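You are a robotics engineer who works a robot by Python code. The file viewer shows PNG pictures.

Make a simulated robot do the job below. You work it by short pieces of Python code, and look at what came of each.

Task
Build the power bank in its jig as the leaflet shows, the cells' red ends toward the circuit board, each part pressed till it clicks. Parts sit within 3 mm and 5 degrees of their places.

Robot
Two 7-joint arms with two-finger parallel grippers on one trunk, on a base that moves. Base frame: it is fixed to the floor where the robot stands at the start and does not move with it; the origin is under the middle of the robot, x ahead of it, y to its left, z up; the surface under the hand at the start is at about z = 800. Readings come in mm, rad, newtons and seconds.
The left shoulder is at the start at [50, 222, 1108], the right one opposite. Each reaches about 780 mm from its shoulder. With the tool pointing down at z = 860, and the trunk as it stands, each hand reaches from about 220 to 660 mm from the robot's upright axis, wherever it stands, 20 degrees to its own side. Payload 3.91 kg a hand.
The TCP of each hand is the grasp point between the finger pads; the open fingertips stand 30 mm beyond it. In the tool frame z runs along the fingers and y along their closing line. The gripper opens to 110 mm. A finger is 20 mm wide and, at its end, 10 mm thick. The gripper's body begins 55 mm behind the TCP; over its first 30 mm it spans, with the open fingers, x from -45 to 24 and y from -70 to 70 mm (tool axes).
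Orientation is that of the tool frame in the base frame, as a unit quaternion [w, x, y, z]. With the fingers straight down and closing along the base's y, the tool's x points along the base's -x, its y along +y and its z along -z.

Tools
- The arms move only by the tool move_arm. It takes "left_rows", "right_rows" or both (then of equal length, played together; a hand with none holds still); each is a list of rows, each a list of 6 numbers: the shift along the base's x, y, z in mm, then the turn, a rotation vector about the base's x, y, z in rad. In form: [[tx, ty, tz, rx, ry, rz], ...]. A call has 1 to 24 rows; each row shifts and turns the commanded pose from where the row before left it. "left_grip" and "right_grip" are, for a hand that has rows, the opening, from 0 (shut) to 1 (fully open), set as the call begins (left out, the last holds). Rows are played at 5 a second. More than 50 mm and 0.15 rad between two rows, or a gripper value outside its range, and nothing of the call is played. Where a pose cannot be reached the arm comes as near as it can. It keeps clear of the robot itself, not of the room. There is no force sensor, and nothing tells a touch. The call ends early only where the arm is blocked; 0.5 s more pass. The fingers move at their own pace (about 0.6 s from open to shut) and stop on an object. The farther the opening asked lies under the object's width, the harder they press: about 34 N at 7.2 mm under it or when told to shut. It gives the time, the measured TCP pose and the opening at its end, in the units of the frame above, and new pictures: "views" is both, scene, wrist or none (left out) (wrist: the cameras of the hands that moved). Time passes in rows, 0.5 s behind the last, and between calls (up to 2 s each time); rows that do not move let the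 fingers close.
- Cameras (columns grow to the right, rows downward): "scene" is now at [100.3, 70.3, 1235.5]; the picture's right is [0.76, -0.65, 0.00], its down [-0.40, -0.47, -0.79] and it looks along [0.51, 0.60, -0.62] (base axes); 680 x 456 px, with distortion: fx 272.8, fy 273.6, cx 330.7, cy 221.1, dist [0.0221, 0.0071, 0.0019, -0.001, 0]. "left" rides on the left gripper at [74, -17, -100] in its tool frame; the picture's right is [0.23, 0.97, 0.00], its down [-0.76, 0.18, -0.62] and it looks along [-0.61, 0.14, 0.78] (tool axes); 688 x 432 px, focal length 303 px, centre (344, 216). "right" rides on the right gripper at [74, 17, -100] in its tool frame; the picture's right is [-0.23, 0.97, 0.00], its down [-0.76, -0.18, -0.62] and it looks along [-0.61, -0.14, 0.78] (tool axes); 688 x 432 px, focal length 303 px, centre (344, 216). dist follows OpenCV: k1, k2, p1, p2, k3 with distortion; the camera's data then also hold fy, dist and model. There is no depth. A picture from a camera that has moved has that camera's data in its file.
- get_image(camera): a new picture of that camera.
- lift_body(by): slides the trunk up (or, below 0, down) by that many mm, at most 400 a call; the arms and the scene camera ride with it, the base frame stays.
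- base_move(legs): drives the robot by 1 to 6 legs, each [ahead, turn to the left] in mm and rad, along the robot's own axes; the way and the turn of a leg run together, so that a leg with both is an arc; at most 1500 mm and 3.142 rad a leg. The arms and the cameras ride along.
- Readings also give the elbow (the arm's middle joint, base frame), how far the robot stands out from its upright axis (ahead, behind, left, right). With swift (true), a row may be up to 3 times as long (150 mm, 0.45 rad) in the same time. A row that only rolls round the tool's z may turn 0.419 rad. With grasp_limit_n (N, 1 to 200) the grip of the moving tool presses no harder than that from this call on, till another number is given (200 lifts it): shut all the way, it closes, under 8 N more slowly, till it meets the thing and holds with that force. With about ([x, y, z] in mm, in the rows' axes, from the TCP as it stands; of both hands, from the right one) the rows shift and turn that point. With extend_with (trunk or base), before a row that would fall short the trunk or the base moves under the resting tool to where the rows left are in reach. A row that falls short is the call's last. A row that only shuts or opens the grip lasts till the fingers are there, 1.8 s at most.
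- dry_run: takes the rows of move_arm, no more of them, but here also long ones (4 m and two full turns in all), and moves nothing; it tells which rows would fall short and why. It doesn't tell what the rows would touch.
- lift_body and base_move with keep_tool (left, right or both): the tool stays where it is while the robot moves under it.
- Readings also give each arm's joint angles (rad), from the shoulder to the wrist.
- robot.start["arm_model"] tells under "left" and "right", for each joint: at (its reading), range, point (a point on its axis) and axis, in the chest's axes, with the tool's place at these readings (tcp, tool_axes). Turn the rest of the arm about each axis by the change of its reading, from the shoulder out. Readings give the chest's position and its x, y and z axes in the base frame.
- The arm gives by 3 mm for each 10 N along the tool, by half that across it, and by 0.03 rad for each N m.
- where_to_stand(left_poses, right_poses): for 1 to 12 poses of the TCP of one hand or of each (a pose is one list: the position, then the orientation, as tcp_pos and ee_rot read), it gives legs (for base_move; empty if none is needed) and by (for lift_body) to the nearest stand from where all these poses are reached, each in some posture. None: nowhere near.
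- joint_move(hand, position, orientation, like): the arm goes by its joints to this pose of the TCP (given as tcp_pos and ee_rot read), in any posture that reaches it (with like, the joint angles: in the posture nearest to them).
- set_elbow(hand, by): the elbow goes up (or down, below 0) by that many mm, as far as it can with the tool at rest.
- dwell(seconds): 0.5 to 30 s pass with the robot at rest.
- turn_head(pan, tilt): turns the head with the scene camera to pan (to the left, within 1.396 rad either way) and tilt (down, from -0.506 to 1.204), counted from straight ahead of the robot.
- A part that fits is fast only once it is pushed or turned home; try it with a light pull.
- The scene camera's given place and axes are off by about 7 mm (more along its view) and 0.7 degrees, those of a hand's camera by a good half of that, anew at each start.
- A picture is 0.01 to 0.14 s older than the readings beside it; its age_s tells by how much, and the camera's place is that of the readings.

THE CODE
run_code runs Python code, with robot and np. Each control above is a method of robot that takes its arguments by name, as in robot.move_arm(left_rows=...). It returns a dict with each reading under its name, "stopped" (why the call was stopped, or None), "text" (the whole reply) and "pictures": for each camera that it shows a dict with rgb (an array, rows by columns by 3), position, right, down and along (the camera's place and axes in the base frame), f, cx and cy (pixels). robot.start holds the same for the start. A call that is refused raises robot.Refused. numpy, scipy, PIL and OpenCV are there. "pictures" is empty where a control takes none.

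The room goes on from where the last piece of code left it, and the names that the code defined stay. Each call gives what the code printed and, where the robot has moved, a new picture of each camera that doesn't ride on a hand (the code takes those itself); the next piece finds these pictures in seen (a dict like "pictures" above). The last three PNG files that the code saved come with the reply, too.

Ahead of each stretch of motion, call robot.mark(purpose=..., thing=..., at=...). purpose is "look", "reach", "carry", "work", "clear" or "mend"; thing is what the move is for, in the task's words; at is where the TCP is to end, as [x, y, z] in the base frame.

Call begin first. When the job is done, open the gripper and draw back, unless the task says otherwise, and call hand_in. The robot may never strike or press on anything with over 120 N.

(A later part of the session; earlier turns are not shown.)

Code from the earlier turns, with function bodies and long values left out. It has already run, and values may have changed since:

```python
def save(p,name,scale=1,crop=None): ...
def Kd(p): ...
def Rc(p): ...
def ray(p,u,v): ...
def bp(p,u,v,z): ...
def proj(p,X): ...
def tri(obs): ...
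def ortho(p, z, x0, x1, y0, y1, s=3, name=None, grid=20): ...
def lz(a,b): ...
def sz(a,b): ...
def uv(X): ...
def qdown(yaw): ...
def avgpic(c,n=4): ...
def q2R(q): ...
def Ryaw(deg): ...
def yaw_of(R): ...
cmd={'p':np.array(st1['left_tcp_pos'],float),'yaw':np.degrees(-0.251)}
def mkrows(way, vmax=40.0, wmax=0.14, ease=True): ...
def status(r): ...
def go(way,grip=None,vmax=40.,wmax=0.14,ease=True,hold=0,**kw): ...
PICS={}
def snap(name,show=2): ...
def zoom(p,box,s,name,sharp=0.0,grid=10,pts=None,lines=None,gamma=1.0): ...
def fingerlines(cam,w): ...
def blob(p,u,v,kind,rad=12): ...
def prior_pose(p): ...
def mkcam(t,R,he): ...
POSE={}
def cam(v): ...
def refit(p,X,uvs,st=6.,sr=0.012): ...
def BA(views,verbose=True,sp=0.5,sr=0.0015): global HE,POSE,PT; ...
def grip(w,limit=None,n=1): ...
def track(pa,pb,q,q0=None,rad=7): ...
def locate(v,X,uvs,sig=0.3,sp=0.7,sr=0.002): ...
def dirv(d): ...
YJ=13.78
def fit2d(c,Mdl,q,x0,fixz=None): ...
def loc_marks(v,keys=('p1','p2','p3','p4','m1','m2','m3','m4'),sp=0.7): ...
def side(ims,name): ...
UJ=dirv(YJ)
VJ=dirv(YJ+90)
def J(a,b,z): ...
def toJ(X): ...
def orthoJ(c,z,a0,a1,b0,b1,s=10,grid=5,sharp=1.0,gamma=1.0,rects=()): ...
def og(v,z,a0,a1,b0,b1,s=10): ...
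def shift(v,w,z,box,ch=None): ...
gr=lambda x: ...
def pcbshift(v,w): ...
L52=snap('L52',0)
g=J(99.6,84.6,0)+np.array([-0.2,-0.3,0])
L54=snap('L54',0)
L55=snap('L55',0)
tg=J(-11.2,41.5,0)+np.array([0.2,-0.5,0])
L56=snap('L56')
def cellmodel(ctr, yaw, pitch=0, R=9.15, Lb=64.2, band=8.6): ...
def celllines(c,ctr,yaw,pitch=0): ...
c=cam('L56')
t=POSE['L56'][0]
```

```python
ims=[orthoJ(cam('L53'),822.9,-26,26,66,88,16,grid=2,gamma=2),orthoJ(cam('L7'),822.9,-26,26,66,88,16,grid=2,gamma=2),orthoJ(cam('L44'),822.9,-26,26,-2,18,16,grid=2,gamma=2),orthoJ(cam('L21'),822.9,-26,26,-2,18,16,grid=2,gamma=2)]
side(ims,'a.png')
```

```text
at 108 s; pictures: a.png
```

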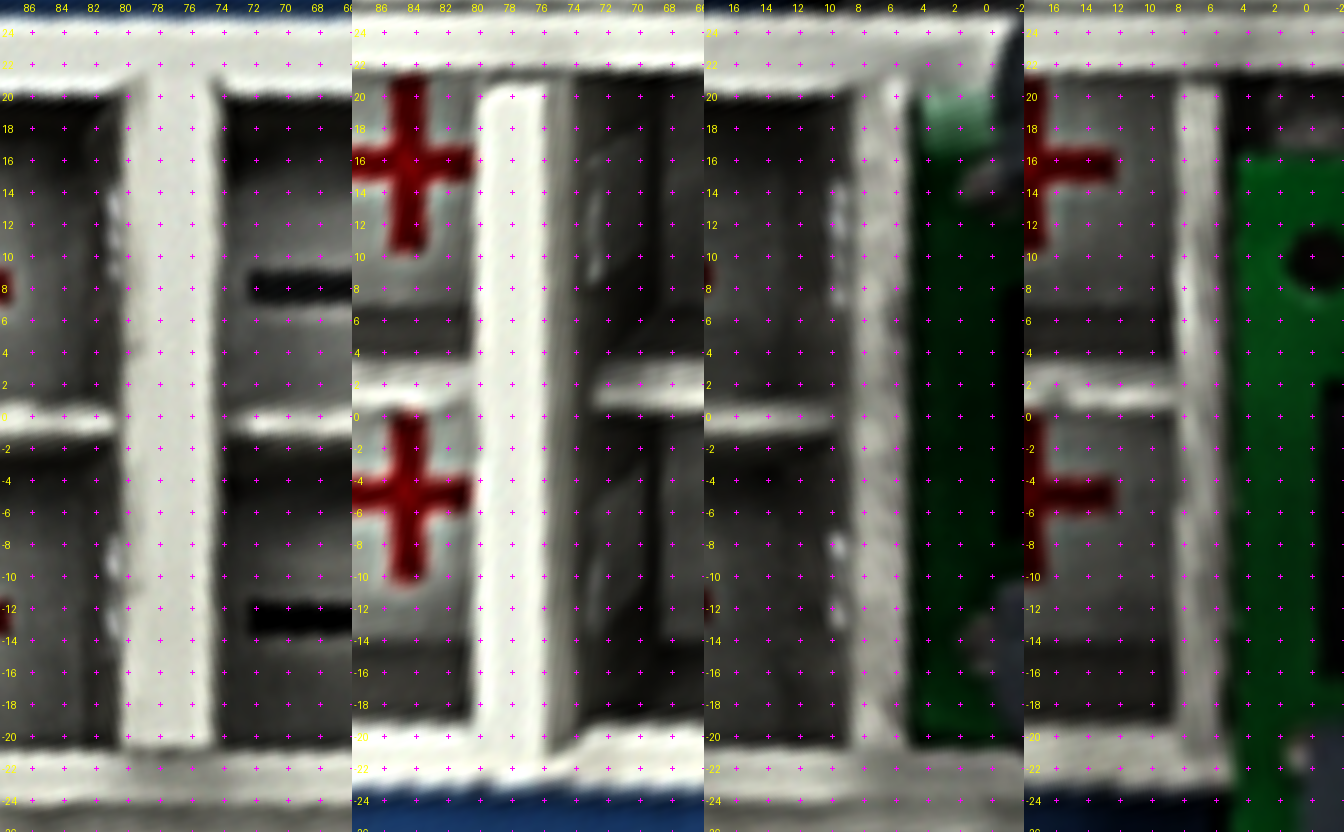

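```python
Y=cmd['yaw']+0.2
pc=cmd['p']+0.4*VJ+0.3*UJ
go([([pc[0],pc[1],862],Y),([pc[0],pc[1],855.6],Y)],vmax=4,ease=False)
L57=snap('L57',0); loc_marks('L57',('p3','p4','m2'))
c=cam('L57');t=POSE['L57'][0];print(toJ(t))
print(track(L56,L57,[(373,110),(346,226)],rad=9)-np.array([(373,110),(346,226)]))
zoom(L57,(300,60,430,260),6,'a.png',1.0,lines=celllines(c,t-[0,0,30]-0.5*VJ,yaw_of(POSE['L57'][1])))
```

```text
t 108.5 cmd [392.  465.7 855.6] -76.2 | tcp [391.5 466.3 856.5] err [-0.5  0.6  0.9] roterr deg [-0.02  0.16 -0.22] grip 17.4 stopped None
   q [-0.497, 1.782, 0.164, 2.33, 1.471, -1.197, -0.237] elbow [249.8, 694.1, 1153.3] chest z 1106.3
L57 tcp [392.09 466.17 856.5 ] -cmd [0.08 0.42 0.9 ] roterr [ 0.1   0.13 -0.22] shift [ 0.58 -0.03 -0.09] rms 0.05
[[-0.0, 0.1], [0.0, -0.0], [0.0, -0.1]]
[-10.65  41.76 856.5 ]
[[ 6.22857666  7.97936249]
 [-0.76559448 12.0433197 ]]
at 109 s; pictures: scene, a.png
```

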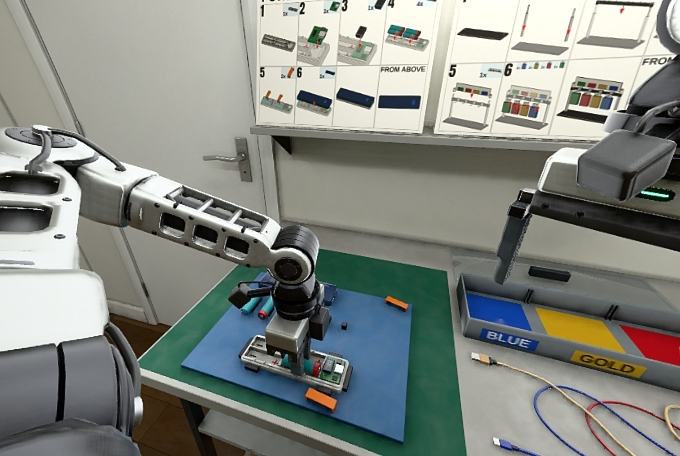

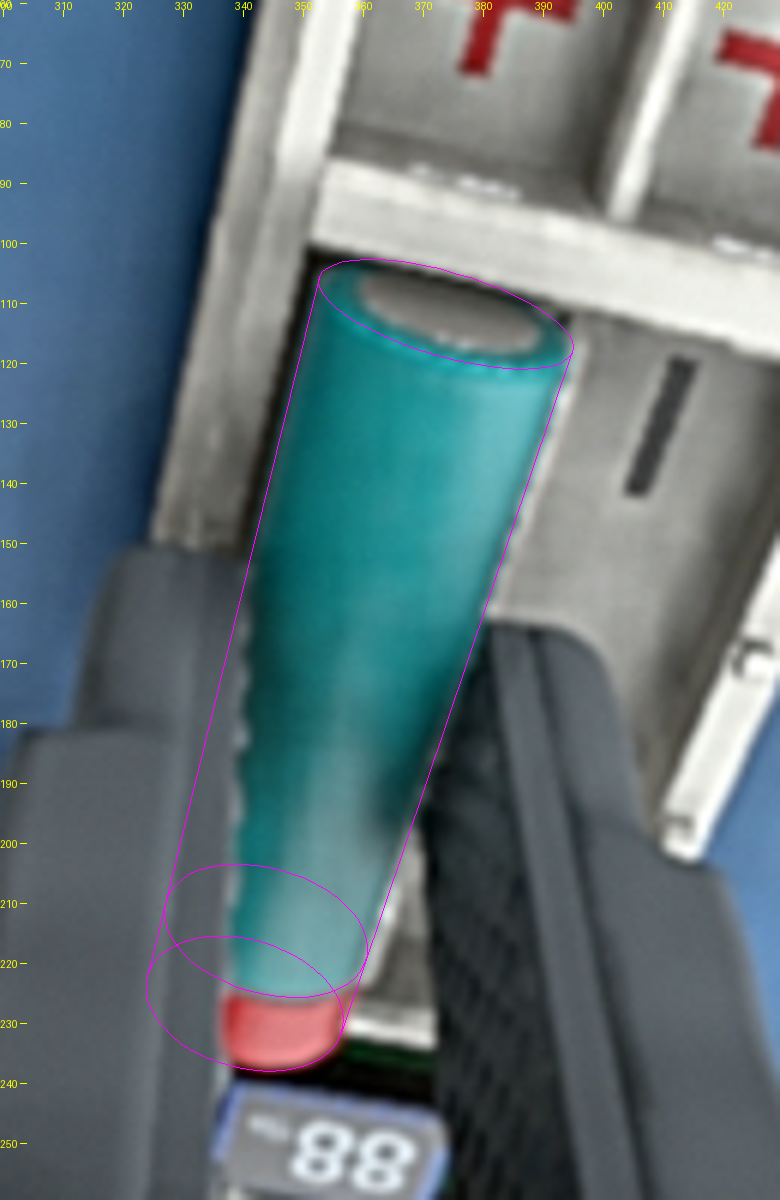

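```python
grip(23,200)
L58=snap('L58',0); loc_marks('L58',('p3','p4','m2'))
pc=J(-11.2,41.5,0)+np.array([0.0,-0.5,0])
robot.mark(purpose="work", thing="cell", at=[pc[0],pc[1],860])
go([([pc[0],pc[1],868],Y)],vmax=7,ease=False)
L59=snap('L59',0); loc_marks('L59',('p3','p4','m2'))
home=lambda a,b:celllines
side([zoom(PICS[v],(300,60,430,260),5,None,1.0,lines=celllines(cam(v),J(-11.2,41.6,820.3),YJ-90)) for v in ['L58','L59']],'a.png')
```

```text
t 109.1 cmd [392.  465.7 855.6] -76.2 | tcp [391.5 466.3 856.5] err [-0.5  0.6  0.9] roterr deg [-0.02  0.16 -0.22] grip 23.5 stopped None
   q [-0.497, 1.782, 0.164, 2.33, 1.471, -1.197, -0.237] elbow [249.8, 694.1, 1153.3] chest z 1106.2
L58 tcp [392.13 466.27 856.61] -cmd [0.12 0.52 1.01] roterr [ 0.12  0.12 -0.22] shift [0.56 0.01 0.03] rms 0.09
[[-0.1, 0.1], [0.1, 0.0], [0.1, -0.1]]
t 109.9 cmd [391.6 465.3 868. ] -76.2 | tcp [391.8 465.6 868.6] err [0.2 0.3 0.6] roterr deg [-0.02  0.16 -0.22] grip 23.5 stopped None
   q [-0.428, 1.759, 0.152, 2.34, 1.501, -1.251, -0.25] elbow [250.3, 698.2, 1153.0] chest z 1106.3
L59 tcp [391.82 465.71 869.22] -cmd [0.2  0.42 1.22] roterr [ 0.03  0.15 -0.22] shift [-0.56 -0.02 -0.15] rms 0.05
[[-0.1, 0.0], [0.1, -0.0], [-0.0, -0.1]]
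at 110 s; pictures: scene, a.png
```

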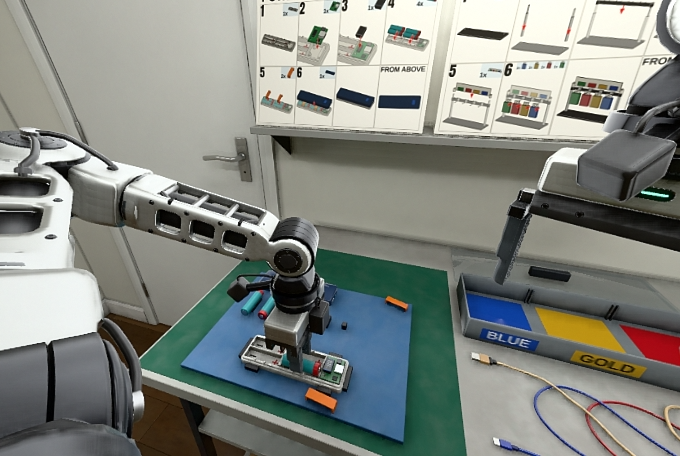

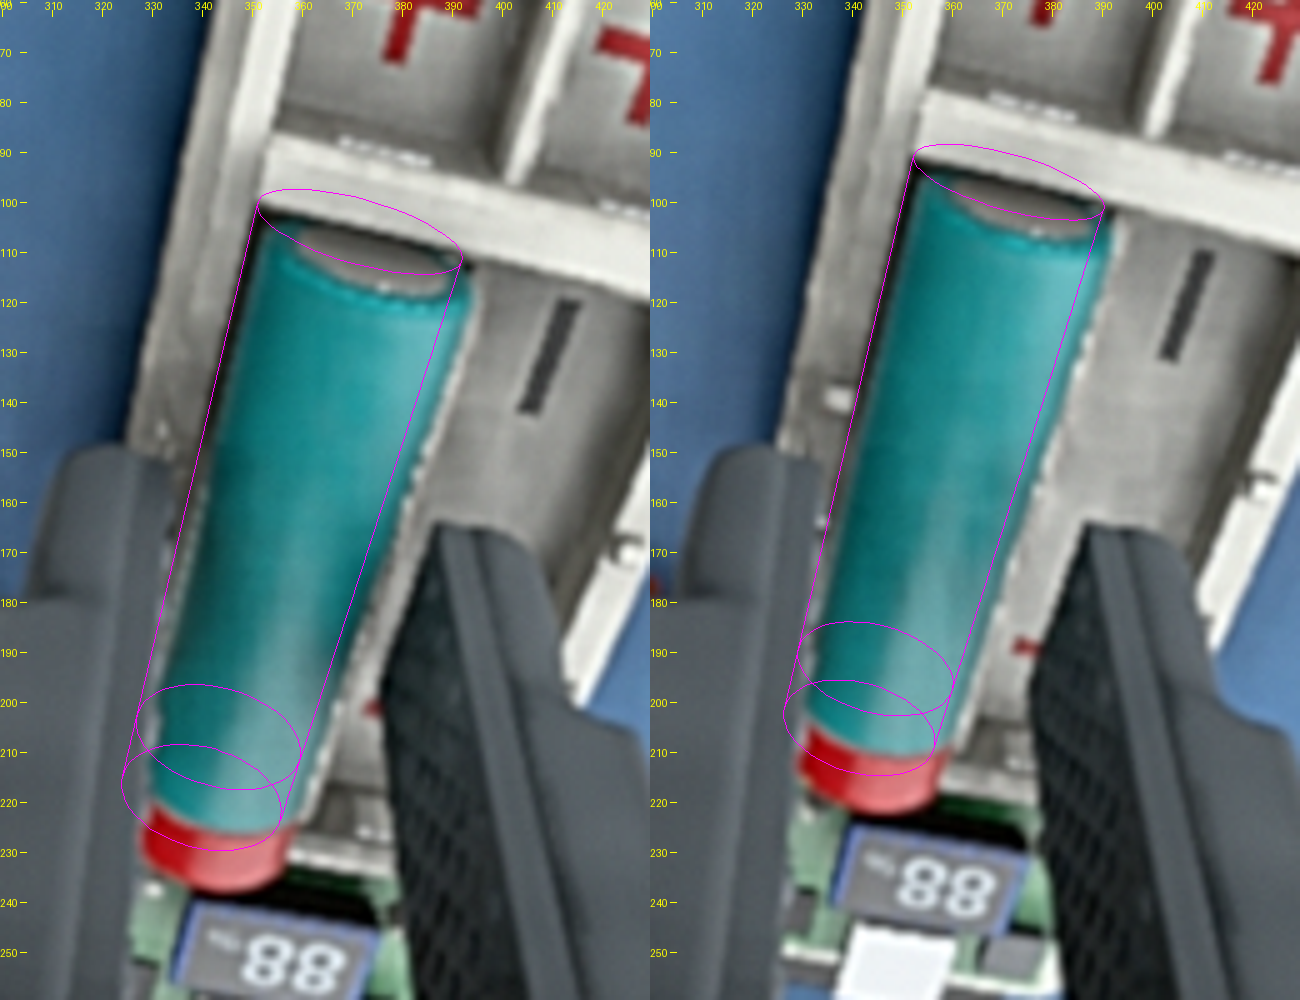

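```python
pc=J(-11.0,39.5,0)+np.array([-0.1,-0.4,0])
go([([pc[0],pc[1],867.5],Y)],grip=0,ease=False,hold=2)
p2=pc+0.6*VJ
go([([pc[0],pc[1],865],Y),([p2[0],p2[1],860],Y)],vmax=2,ease=False)
L60=snap('L60',0); loc_marks('L60',('p3','p4','m2'))
zoom(L60,(300,60,430,260),5,'a.png',1.0,lines=celllines(cam('L60'),J(-11.2,41.6,820.3),YJ-90))
```

```text
t 110.6 cmd [392.2 463.5 867.5] -76.2 | tcp [391.8 464.1 866.1] err [-0.4  0.6 -1.4] roterr deg [0.07 0.09 0.03] grip 0.0 stopped None
   q [-0.452, 1.777, 0.166, 2.34, 1.503, -1.232, -0.234] elbow [249.4, 694.3, 1152.7] chest z 1106.3
t 111.8 cmd [392.  464.1 860. ] -76.2 | tcp [390.6 463.8 860.8] err [-1.4 -0.3  0.8] roterr deg [0.   0.   0.03] grip 0.0 stopped None
   q [-0.478, 1.784, 0.168, 2.335, 1.487, -1.21, -0.23] elbow [252.9, 693.4, 1152.3] chest z 1106.3
L60 tcp [392.18 464.24 862.51] -cmd [0.14 0.16 2.51] roterr [ 0.04 -0.07  0.  ] shift [-0.1   0.09  0.71] rms 0.06
[[-0.0, -0.1], [0.0, 0.0], [-0.0, 0.1]]
at 112 s; pictures: scene, a.png
```

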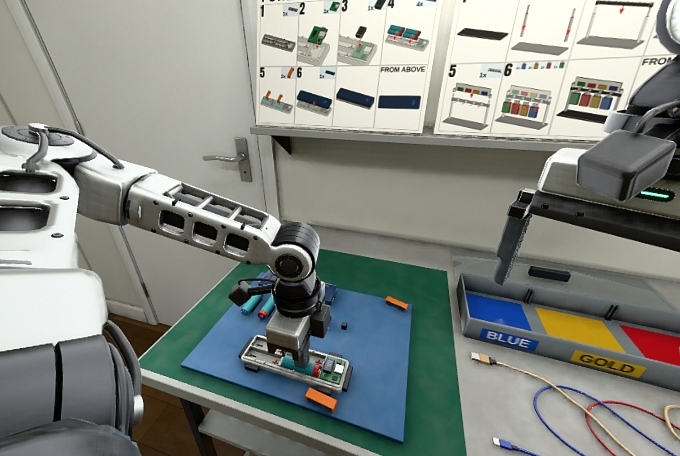

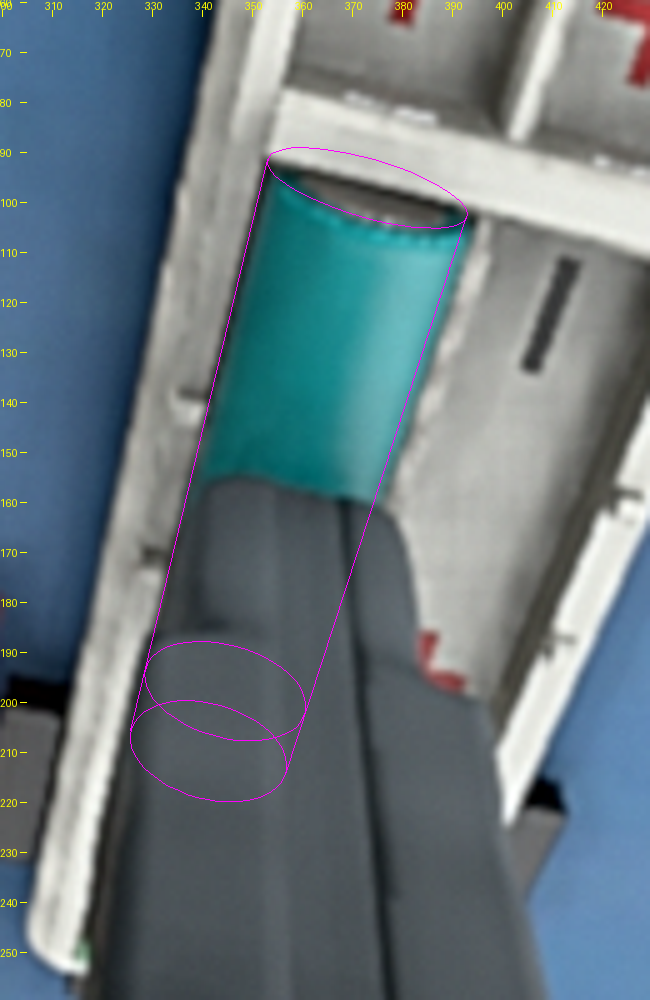

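```python
go([([p2[0],p2[1],852.5],Y)],vmax=2.5,ease=False,hold=1)
L61=snap('L61',0); loc_marks('L61',('p3','p4','m2'))
S6=avgpic('scene')
side([zoom(L61,(300,60,430,260),5,None,1.0,lines=celllines(cam('L61'),J(-11.2,41.6,820.3),YJ-90)),zoom(S6,(270,335,345,400),10,None,0)],'a.png')
```

```text
t 113.0 cmd [392.  464.1 852.5] -76.2 | tcp [392.6 464.4 858.7] err [0.6 0.3 6.2] roterr deg [ 0.18 -0.14 -0.13] grip 0.0 stopped None
   q [-0.508, 1.798, 0.176, 2.332, 1.478, -1.189, -0.225] elbow [256.2, 689.5, 1158.2] chest z 1104.7
L61 tcp [391.9  464.   859.48] -cmd [-0.15 -0.08  6.98] roterr [ 0.14 -0.16 -0.1 ] shift [-0.42 -0.1   0.54] rms 0.09
[[-0.0, 0.0], [-0.0, -0.1], [0.0, 0.2]]
at 113 s; pictures: scene, a.png
```

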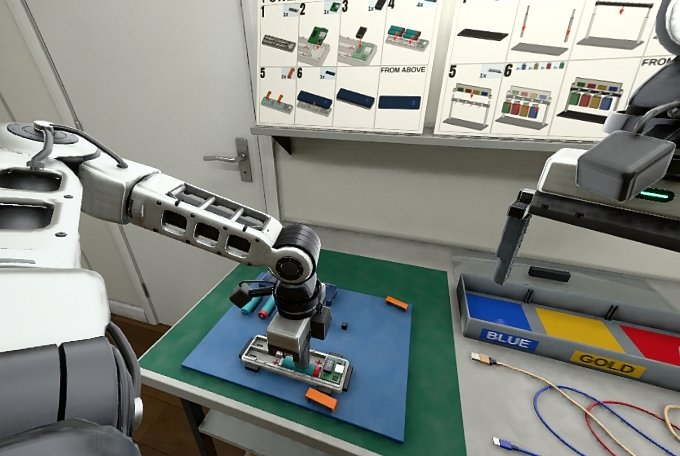

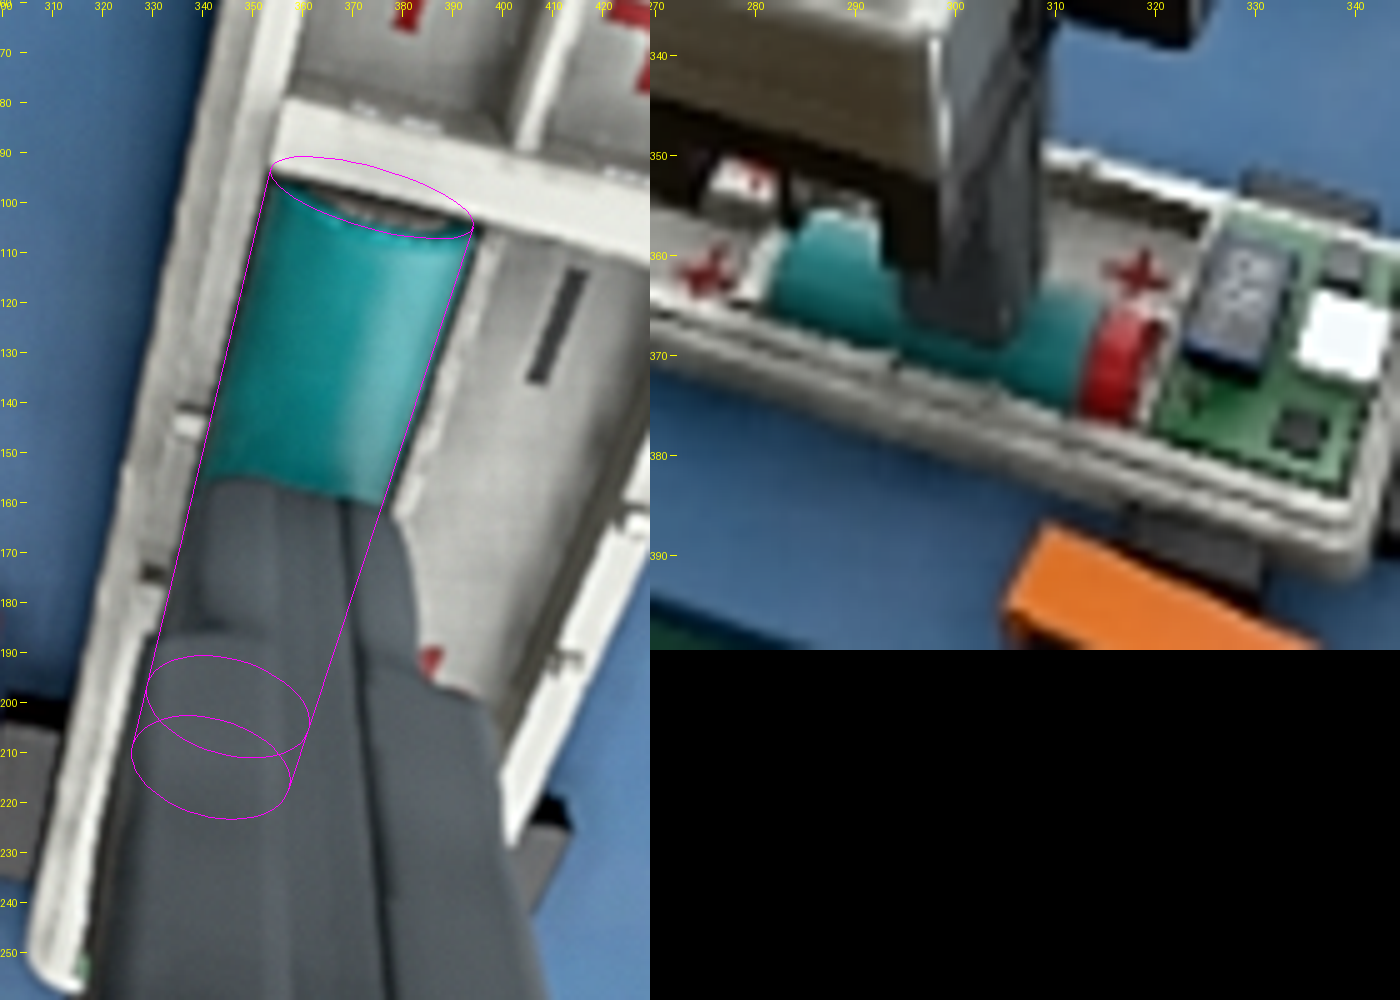

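```python
pq=J(-11.2,63.0,0)+np.array([-0.1,-0.3,0])
robot.mark(purpose="work", thing="cell", at=[pq[0],pq[1],854])
go([([p2[0],p2[1],863],Y),([pq[0],pq[1],864],Y)],vmax=14,ease=False)
go([([pq[0],pq[1],863.5],Y)],grip=23,ease=False,hold=1)
L62=snap('L62',0); loc_marks('L62',('p3','p4','m2'))
go([([pq[0],pq[1],852.0],Y)],vmax=5,ease=False)
L63=snap('L63',0); loc_marks('L63',('p3','p4','m2'))
side([zoom(PICS[v],(300,100,430,290),5,None,1.0,lines=celllines(cam(v),J(-11.2,41.6,819.7),YJ-90)) for v in ['L62','L63']],'a.png')
```

```text
t 114.2 cmd [386.4 486.4 864. ] -76.2 | tcp [386.5 487.2 863.9] err [ 0.1  0.8 -0.1] roterr deg [-0.02  0.16  0.03] grip 0.0 stopped None
   q [-0.408, 1.37, 0.283, 2.344, 1.349, -1.606, -0.379] elbow [203.7, 710.0, 1051.4] chest z 1105.6
t 114.9 cmd [386.4 486.4 863.5] -76.2 | tcp [384.6 487.2 862.6] err [-1.8  0.8 -0.9] roterr deg [0.   0.   0.03] grip 23.0 stopped None
   q [-0.408, 1.372, 0.278, 2.342, 1.347, -1.602, -0.379] elbow [204.0, 711.0, 1048.5] chest z 1105.5
L62 tcp [385.77 486.86 863.76] -cmd [-0.62  0.49  0.26] roterr [0.03 0.01 0.04] shift [0.58 0.12 0.5 ] rms 0.1
[[-0.1, 0.1], [0.1, -0.1]]
t 115.8 cmd [386.4 486.4 852. ] -76.2 | tcp [386.7 487.2 852.5] err [0.3 0.8 0.5] roterr deg [0.07 0.09 0.03] grip 23.0 stopped None
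   q [-0.41, 1.377, 0.236, 2.332, 1.319, -1.566, -0.38] elbow [204.0, 711.0, 1048.5] chest z 1105.5
L63 tcp [386.23 487.24 852.92] -cmd [-0.16  0.87  0.92] roterr [0.09 0.08 0.06] shift [-0.4   0.16  0.25] rms 0.1
[[-0.1, 0.1], [0.1, -0.1]]
at 116 s; pictures: scene, a.png
```

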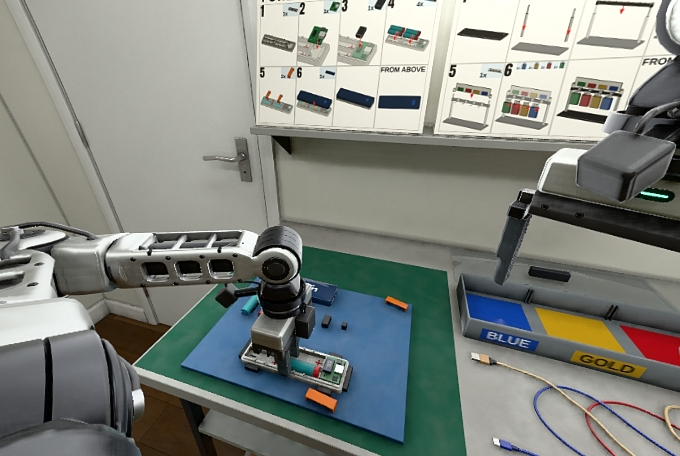

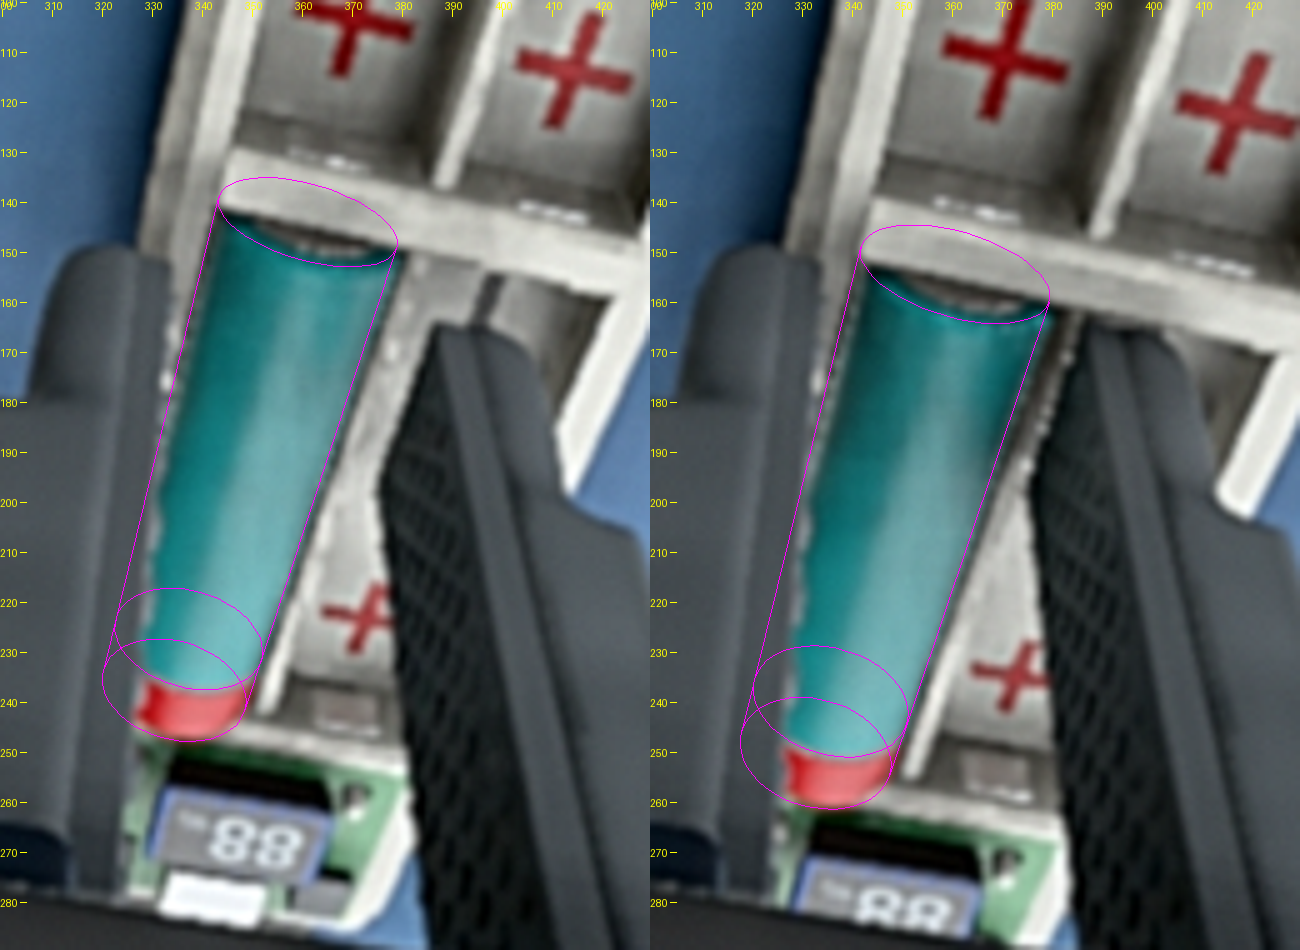

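```python
go([([pq[0],pq[1],851.3],Y)],ease=False)
grip(0,8)
L64=snap('L64',0); loc_marks('L64',('p3','p4'))
go([([pq[0],pq[1],854.3],Y)],vmax=1.5,ease=False)
L65=snap('L65',0); loc_marks('L65',('p3','p4'))
side([zoom(PICS[v],(300,100,430,290),5,None,1.0,lines=celllines(cam(v),J(-11.2,41.6,819.7),YJ-90)) for v in ['L64','L65']],'a.png')
```

```text
t 116.2 cmd [386.4 486.4 851.3] -76.2 | tcp [387.2 486.2 851.8] err [ 0.8 -0.2  0.5] roterr deg [0.   0.   0.03] grip 23.0 stopped None
   q [-0.401, 1.388, 0.218, 2.33, 1.319, -1.553, -0.374] elbow [206.4, 709.4, 1052.4] chest z 1105.6
t 117.2 cmd [386.4 486.4 851.3] -76.2 | tcp [386.1 486.8 851. ] err [-0.3  0.4 -0.3] roterr deg [0.   0.   0.03] grip 17.1 stopped None
   q [-0.407, 1.381, 0.227, 2.334, 1.316, -1.559, -0.375] elbow [203.8, 711.5, 1051.3] chest z 1105.5
L64 tcp [387.05 486.09 852.08] -cmd [ 0.66 -0.28  0.78] roterr [0.01 0.02 0.08] shift [ 0.64 -0.59  0.41] rms 0.16
[[-0.1, 0.2], [0.1, -0.2]]
t 117.9 cmd [386.4 486.4 854.3] -76.2 | tcp [385.4 486.5 853. ] err [-1.   0.1 -1.3] roterr deg [0.   0.   0.03] grip 17.1 stopped None
   q [-0.407, 1.379, 0.234, 2.335, 1.321, -1.566, -0.375] elbow [203.8, 711.5, 1051.3] chest z 1105.5
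L65 tcp [386.64 486.35 853.3 ] -cmd [ 0.24 -0.02 -1.  ] roterr [-0.05 -0.04  0.02] shift [ 0.95 -0.18 -0.52] rms 0.16
[[0.2, 0.2], [-0.1, -0.2]]
at 118 s; pictures: scene, a.png
```

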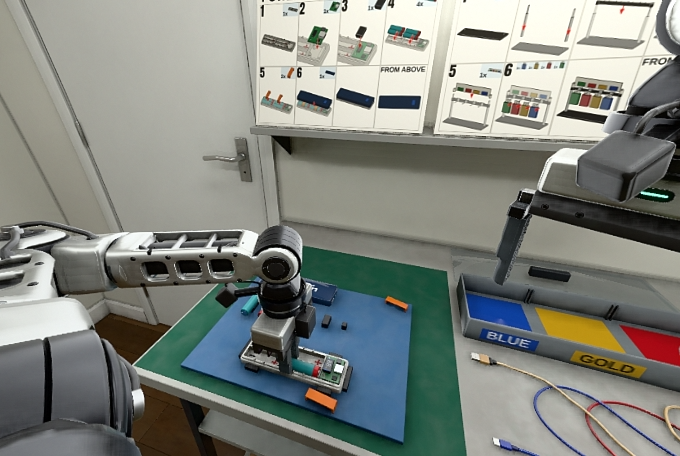

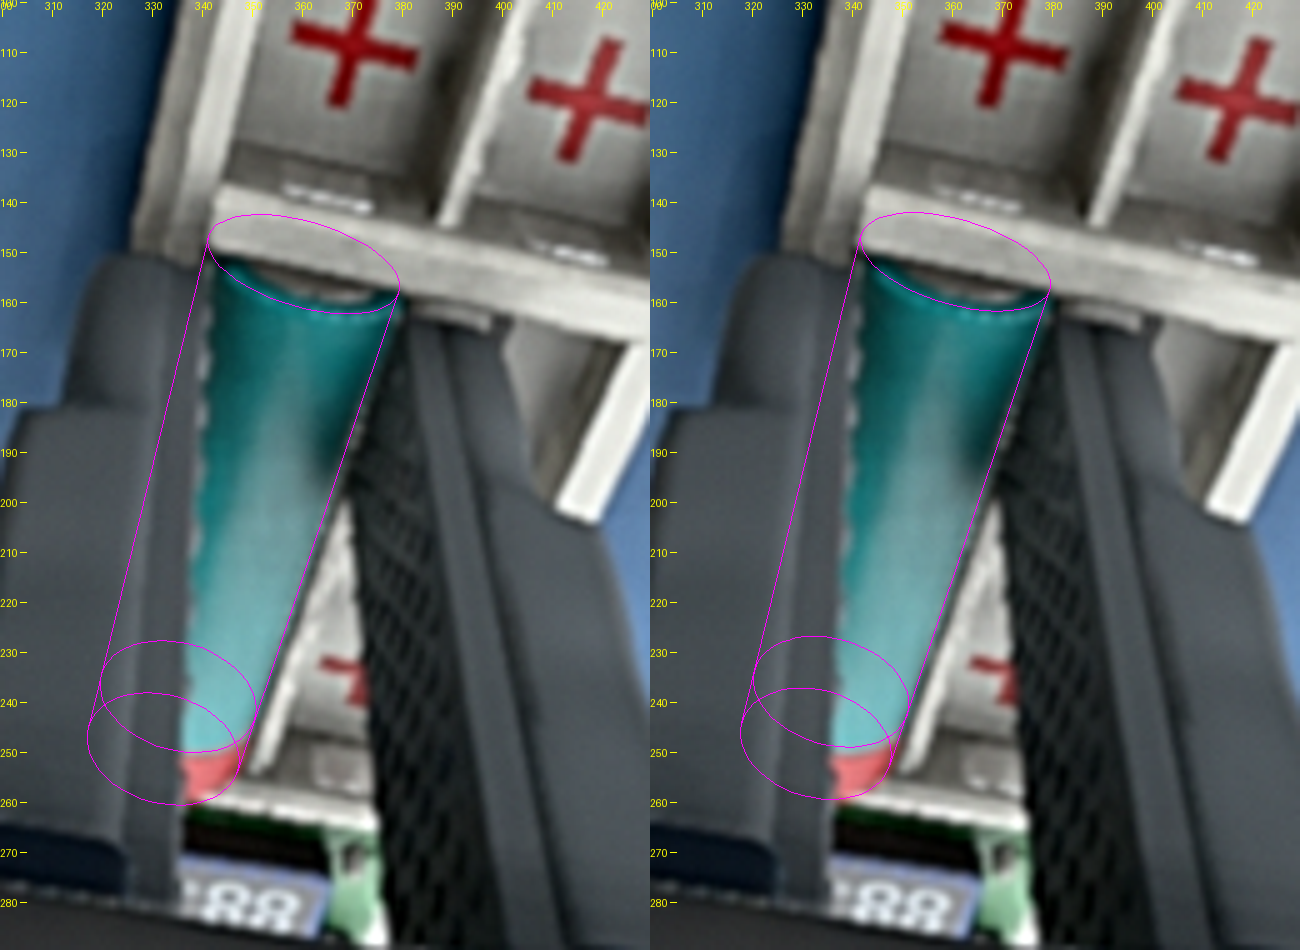

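```python
robot.mark(purpose="clear", thing="cell", at=[pq[0],pq[1],870])
go([([pq[0],pq[1],852.5],Y)],grip=28,ease=False,grasp_limit_n=200)
g=J(101.6,124.5,0)+np.array([0.5,-0.6,0])
robot.mark(purpose="reach", thing="cell", at=[g[0],g[1],847])
way=[([pq[0]+1,pq[1]+1,872],-80),([440,535,885],-125),([g[0],g[1],866],YJ-180-0.1)]
rows,_=mkrows(way); print(len(rows),robot.dry_run(left_rows=rows)['text'])
go(way)
L66=snap('L66'); POSE['L66']=prior_pose(L66)
```

```text
t 118.6 cmd [386.4 486.4 852.5] -76.2 | tcp [386.8 485.9 854.1] err [ 0.4 -0.5  1.6] roterr deg [0.   0.   0.03] grip 27.9 stopped None
   q [-0.407, 1.379, 0.23, 2.334, 1.319, -1.562, -0.377] elbow [203.8, 711.5, 1051.3] chest z 1105.6
12 every row is in reach
t 121.5 cmd [481.9 572.7 866. ] -166.3 | tcp [482.5 572.7 867.5] err [0.6 0.  1.5] roterr deg [ 0.11  0.01 -0.13] grip 27.9 stopped None
   q [-0.445, 1.632, 0.236, 1.866, 1.562, -1.356, -2.34] elbow [232.0, 704.9, 1119.7] chest z 1107.6
at 121 s; pictures: scene, L66.png
```

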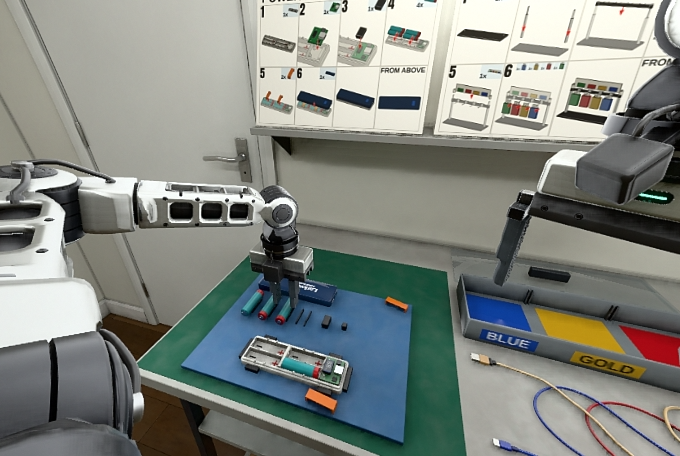

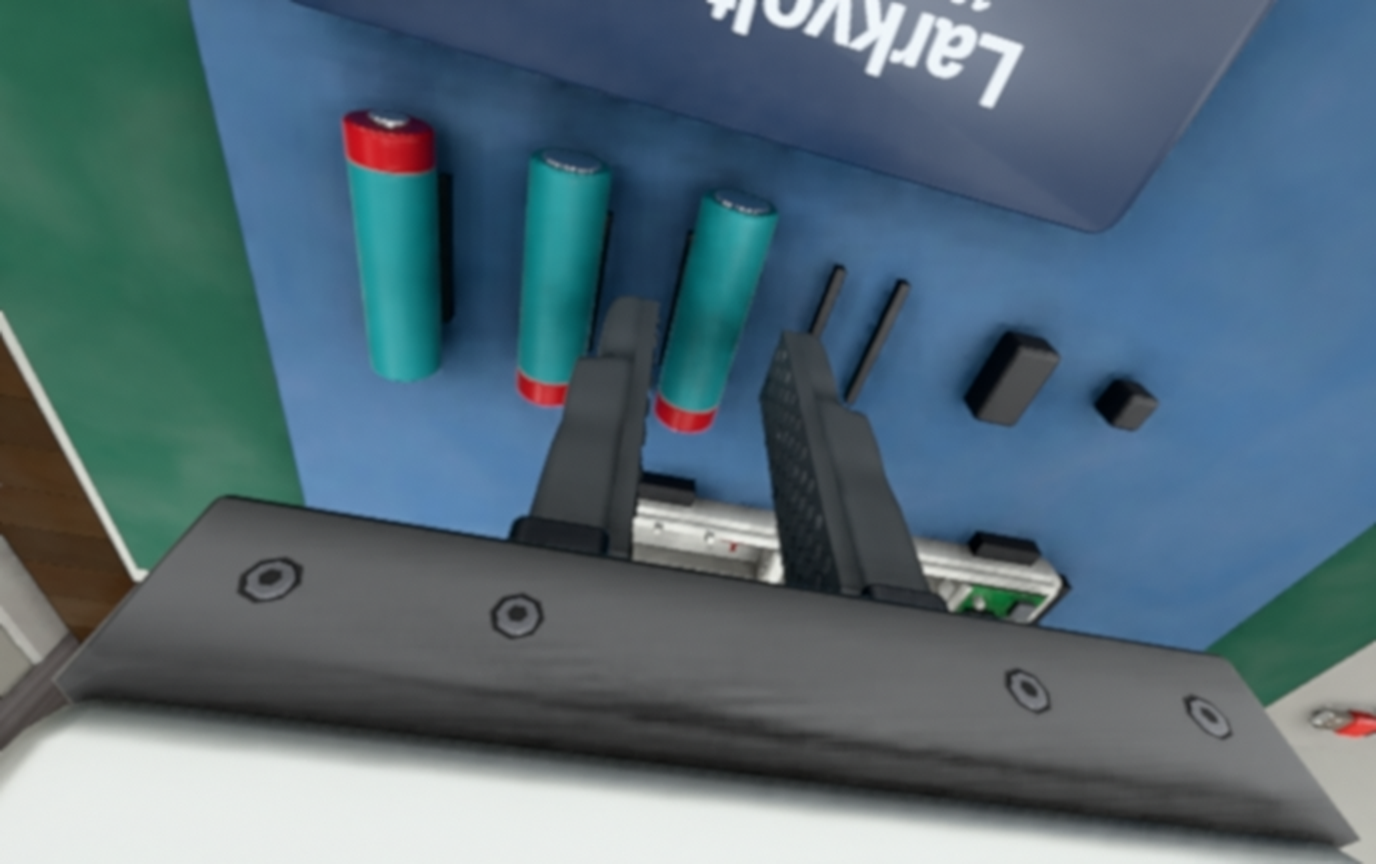

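```python
c=cam('L66');print(toJ(POSE['L66'][0]))
Ls=celllines(c,J(101.5,124.5,817.2),YJ-180)+celllines(c,J(101.5,164.7,817.2),YJ-180)+celllines(c,J(101.3,204.9,817.2),YJ)
zoom(L66,(160,45,400,225),6,'a.png',1.0,lines=Ls)
```

```text
[102.72 123.8  867.98]
at 121 s; pictures: a.png
```

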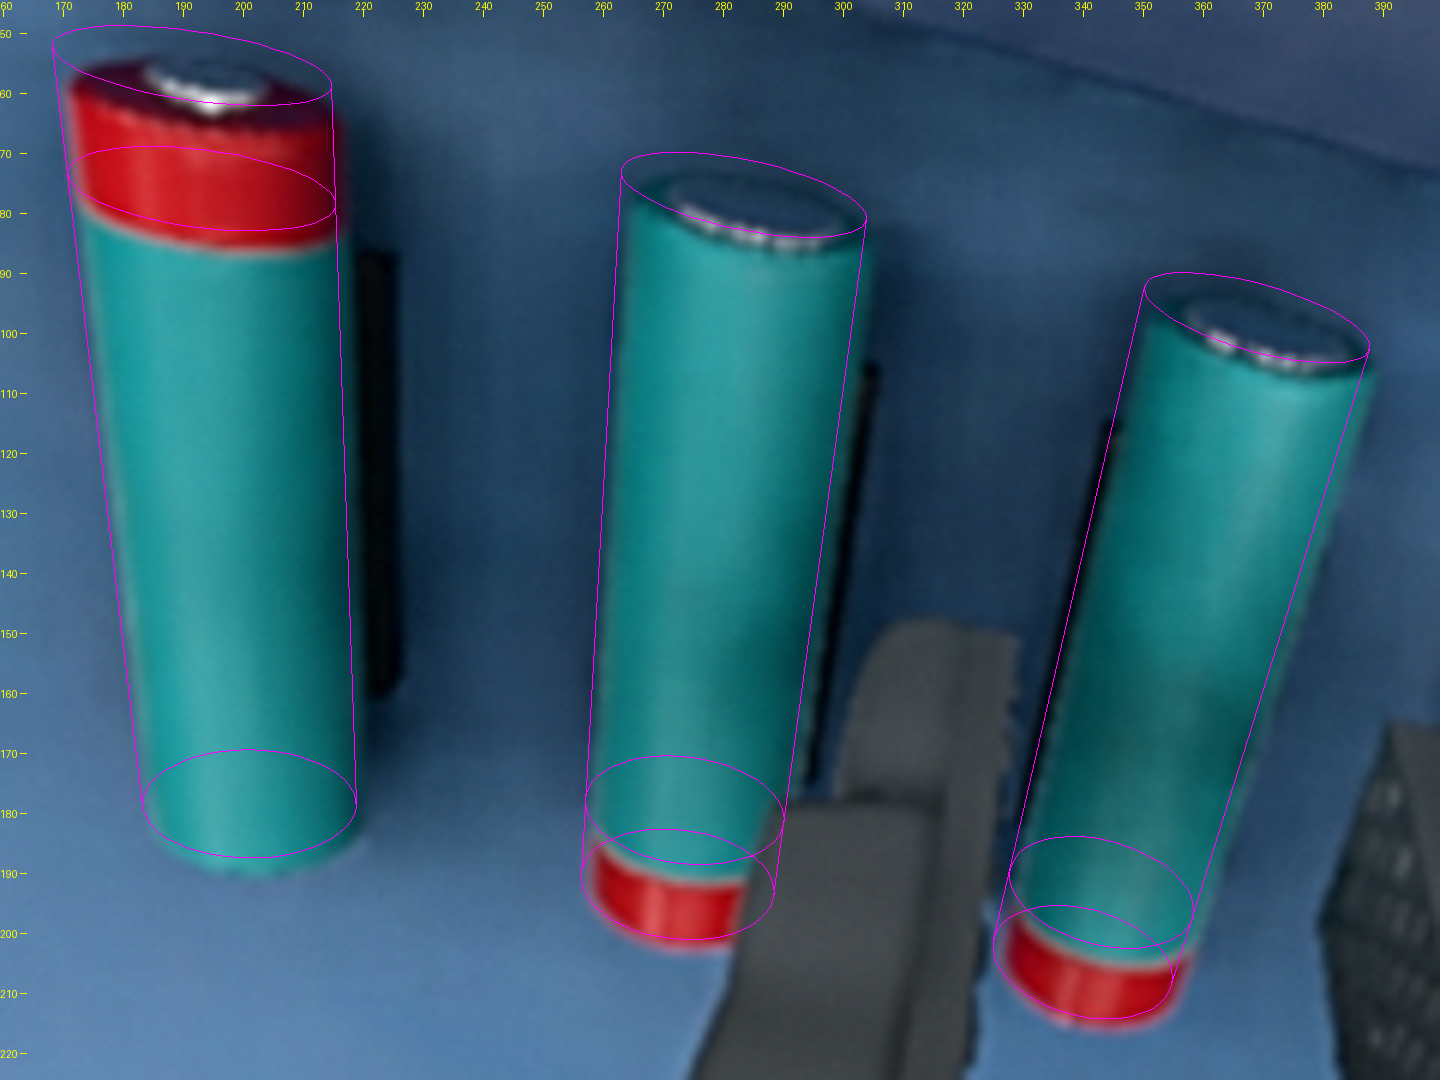

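```python
g=cmd['p']-2.1*UJ-0.3*VJ
go([([g[0],g[1],846.0],cmd['yaw'])],vmax=10,ease=False)
r=grip(0,18)
assert 16.5<r['left_grip_width']<18.8
tg=J(11.2,42.2,0)+np.array([0.2,-0.6,0])
robot.mark(purpose="carry", thing="cell", at=[tg[0],tg[1],861])
go([([g[0]-1,g[1]-2,868],-164),([452,528,892],-122),([tg[0]+3,tg[1]+3,880],-80),([tg[0],tg[1],868],YJ-90)])
L67=snap('L67',0); loc_marks('L67',('p3','p4'))
c=cam('L67');t=POSE['L67'][0];print(toJ(t))
zoom(L67,(260,40,430,260),6,'a.png',1.0,lines=celllines(c,t-[0,0,30]-0.5*VJ,yaw_of(POSE['L67'][1]))+celllines(c,J(-11.2,41.7,819.7),YJ-90))
```

```text
t 122.5 cmd [479.9 571.9 846. ] -166.3 | tcp [480.1 572.3 845.7] err [ 0.2  0.4 -0.3] roterr deg [ 0.23  0.03 -0.13] grip 27.9 stopped None
   q [-0.518, 1.669, 0.211, 1.861, 1.564, -1.253, -2.327] elbow [239.0, 706.1, 1123.8] chest z 1107.7
t 123.5 cmd [479.9 571.9 846. ] -166.3 | tcp [480.1 572.6 845.8] err [ 0.2  0.7 -0.2] roterr deg [0.23 0.03 0.1 ] grip 17.4 stopped None
   q [-0.517, 1.669, 0.211, 1.861, 1.562, -1.255, -2.327] elbow [239.0, 706.1, 1123.8] chest z 1107.7
t 126.9 cmd [413.4 471.2 868. ] -76.2 | tcp [412.2 471.1 868.3] err [-1.2 -0.1  0.3] roterr deg [ 0.07  0.09 -0.22] grip 17.4 stopped None
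   q [-0.565, 1.785, 0.269, 2.257, 1.518, -1.222, -0.3] elbow [257.2, 690.5, 1156.1] chest z 1109.8
L67 tcp [413.33 471.36 868.85] -cmd [-0.07  0.16  0.85] roterr [ 0.13  0.   -0.23] shift [ 1.46 -0.42  1.  ] rms 0.13
[[-0.2, 0.0], [0.2, 0.0]]
[ 11.22  41.74 868.85]
at 127 s; pictures: scene, a.png
```

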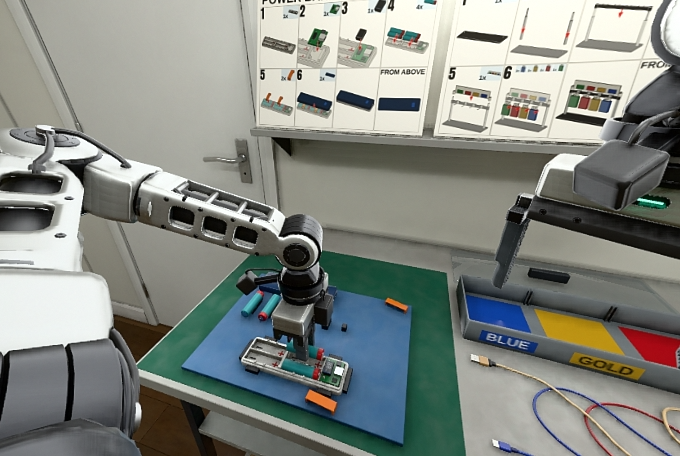

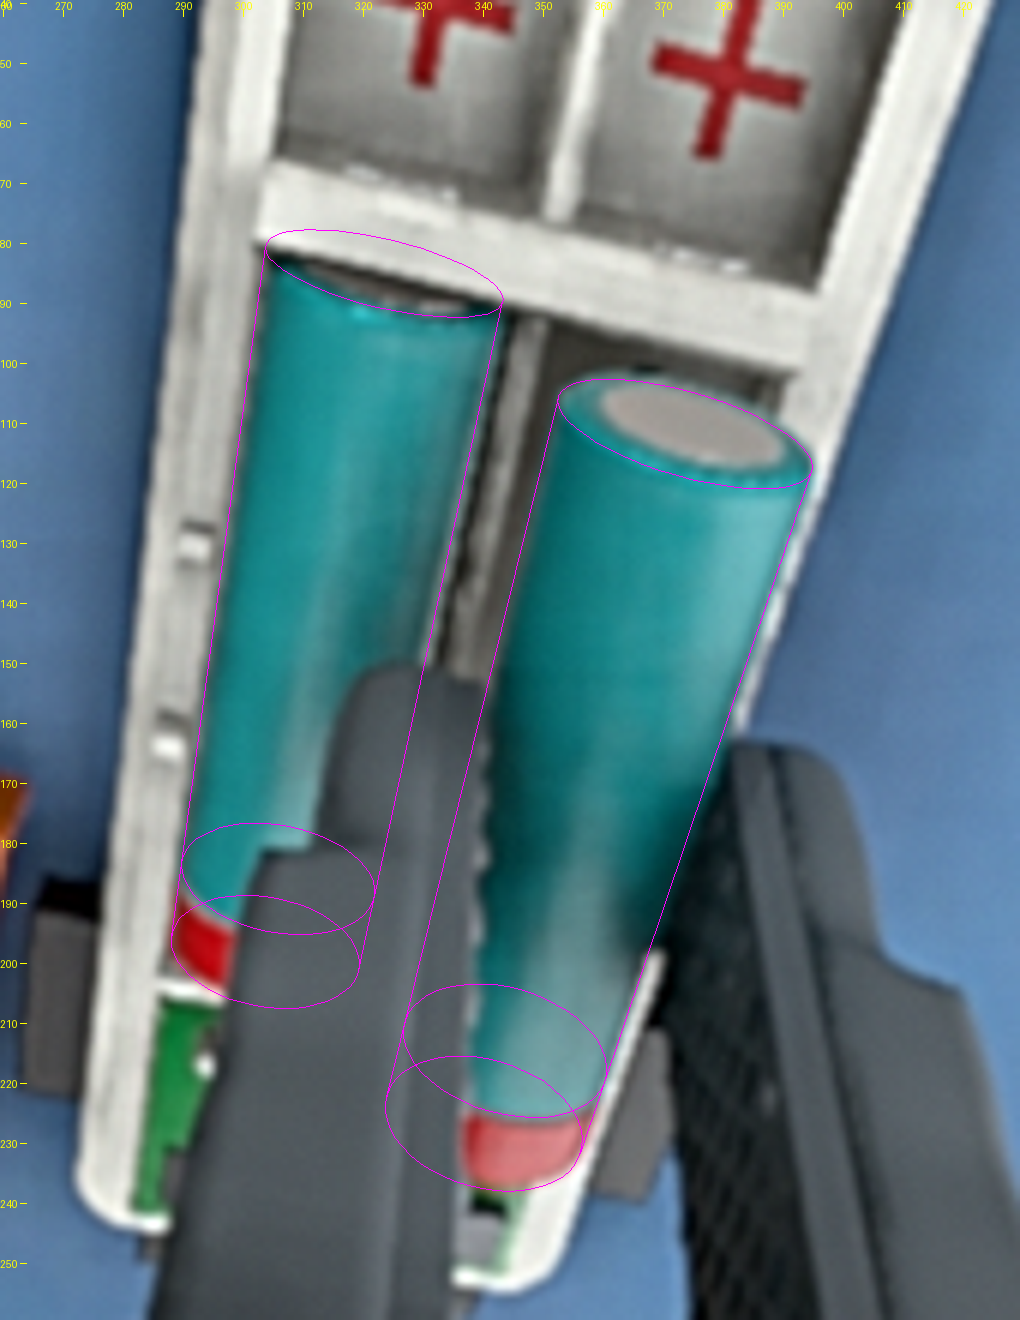

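```python
Y=cmd['yaw']+0.2
pc=cmd['p']+0.6*VJ
go([([pc[0],pc[1],859.7],Y)],vmax=4,ease=False)
L68=snap('L68',0); loc_marks('L68',('p3','p4')); print(toJ(POSE['L68'][0]))
grip(22,200)
L69=snap('L69',0); loc_marks('L69',('p3','p4'))
side([zoom(PICS[v],(290,60,430,260),5,None,1.0,lines=celllines(cam(v),J(11.2,41.7,819.7),YJ-90)) for v in ['L68','L69']],'a.png')
```

```text
t 127.9 cmd [413.3 471.8 859.7] -76.0 | tcp [413.5 473.4 860.1] err [0.2 1.6 0.4] roterr deg [-0.02  0.16  0.15] grip 17.4 stopped None
   q [-0.602, 1.801, 0.269, 2.248, 1.503, -1.183, -0.286] elbow [263.5, 691.2, 1156.8] chest z 1109.8
L68 tcp [414.34 471.87 860.18] -cmd [1.08 0.08 0.48] roterr [0.04 0.05 0.18] shift [ 0.73 -1.28  0.15] rms 0.07
[[-0.0, 0.1], [0.0, -0.1]]
[ 12.32  42.   860.18]
t 128.5 cmd [413.3 471.8 859.7] -76.0 | tcp [413.1 473.2 859.8] err [-0.2  1.4  0.1] roterr deg [-0.02  0.16  0.08] grip 22.2 stopped None
   q [-0.604, 1.801, 0.269, 2.248, 1.501, -1.183, -0.286] elbow [263.5, 691.2, 1156.8] chest z 1109.8
L69 tcp [413.94 471.67 860.05] -cmd [ 0.68 -0.12  0.35] roterr [0.04 0.05 0.12] shift [ 0.7  -1.34  0.27] rms 0.06
[[-0.0, 0.1], [0.0, -0.1]]
at 129 s; pictures: scene, a.png
```

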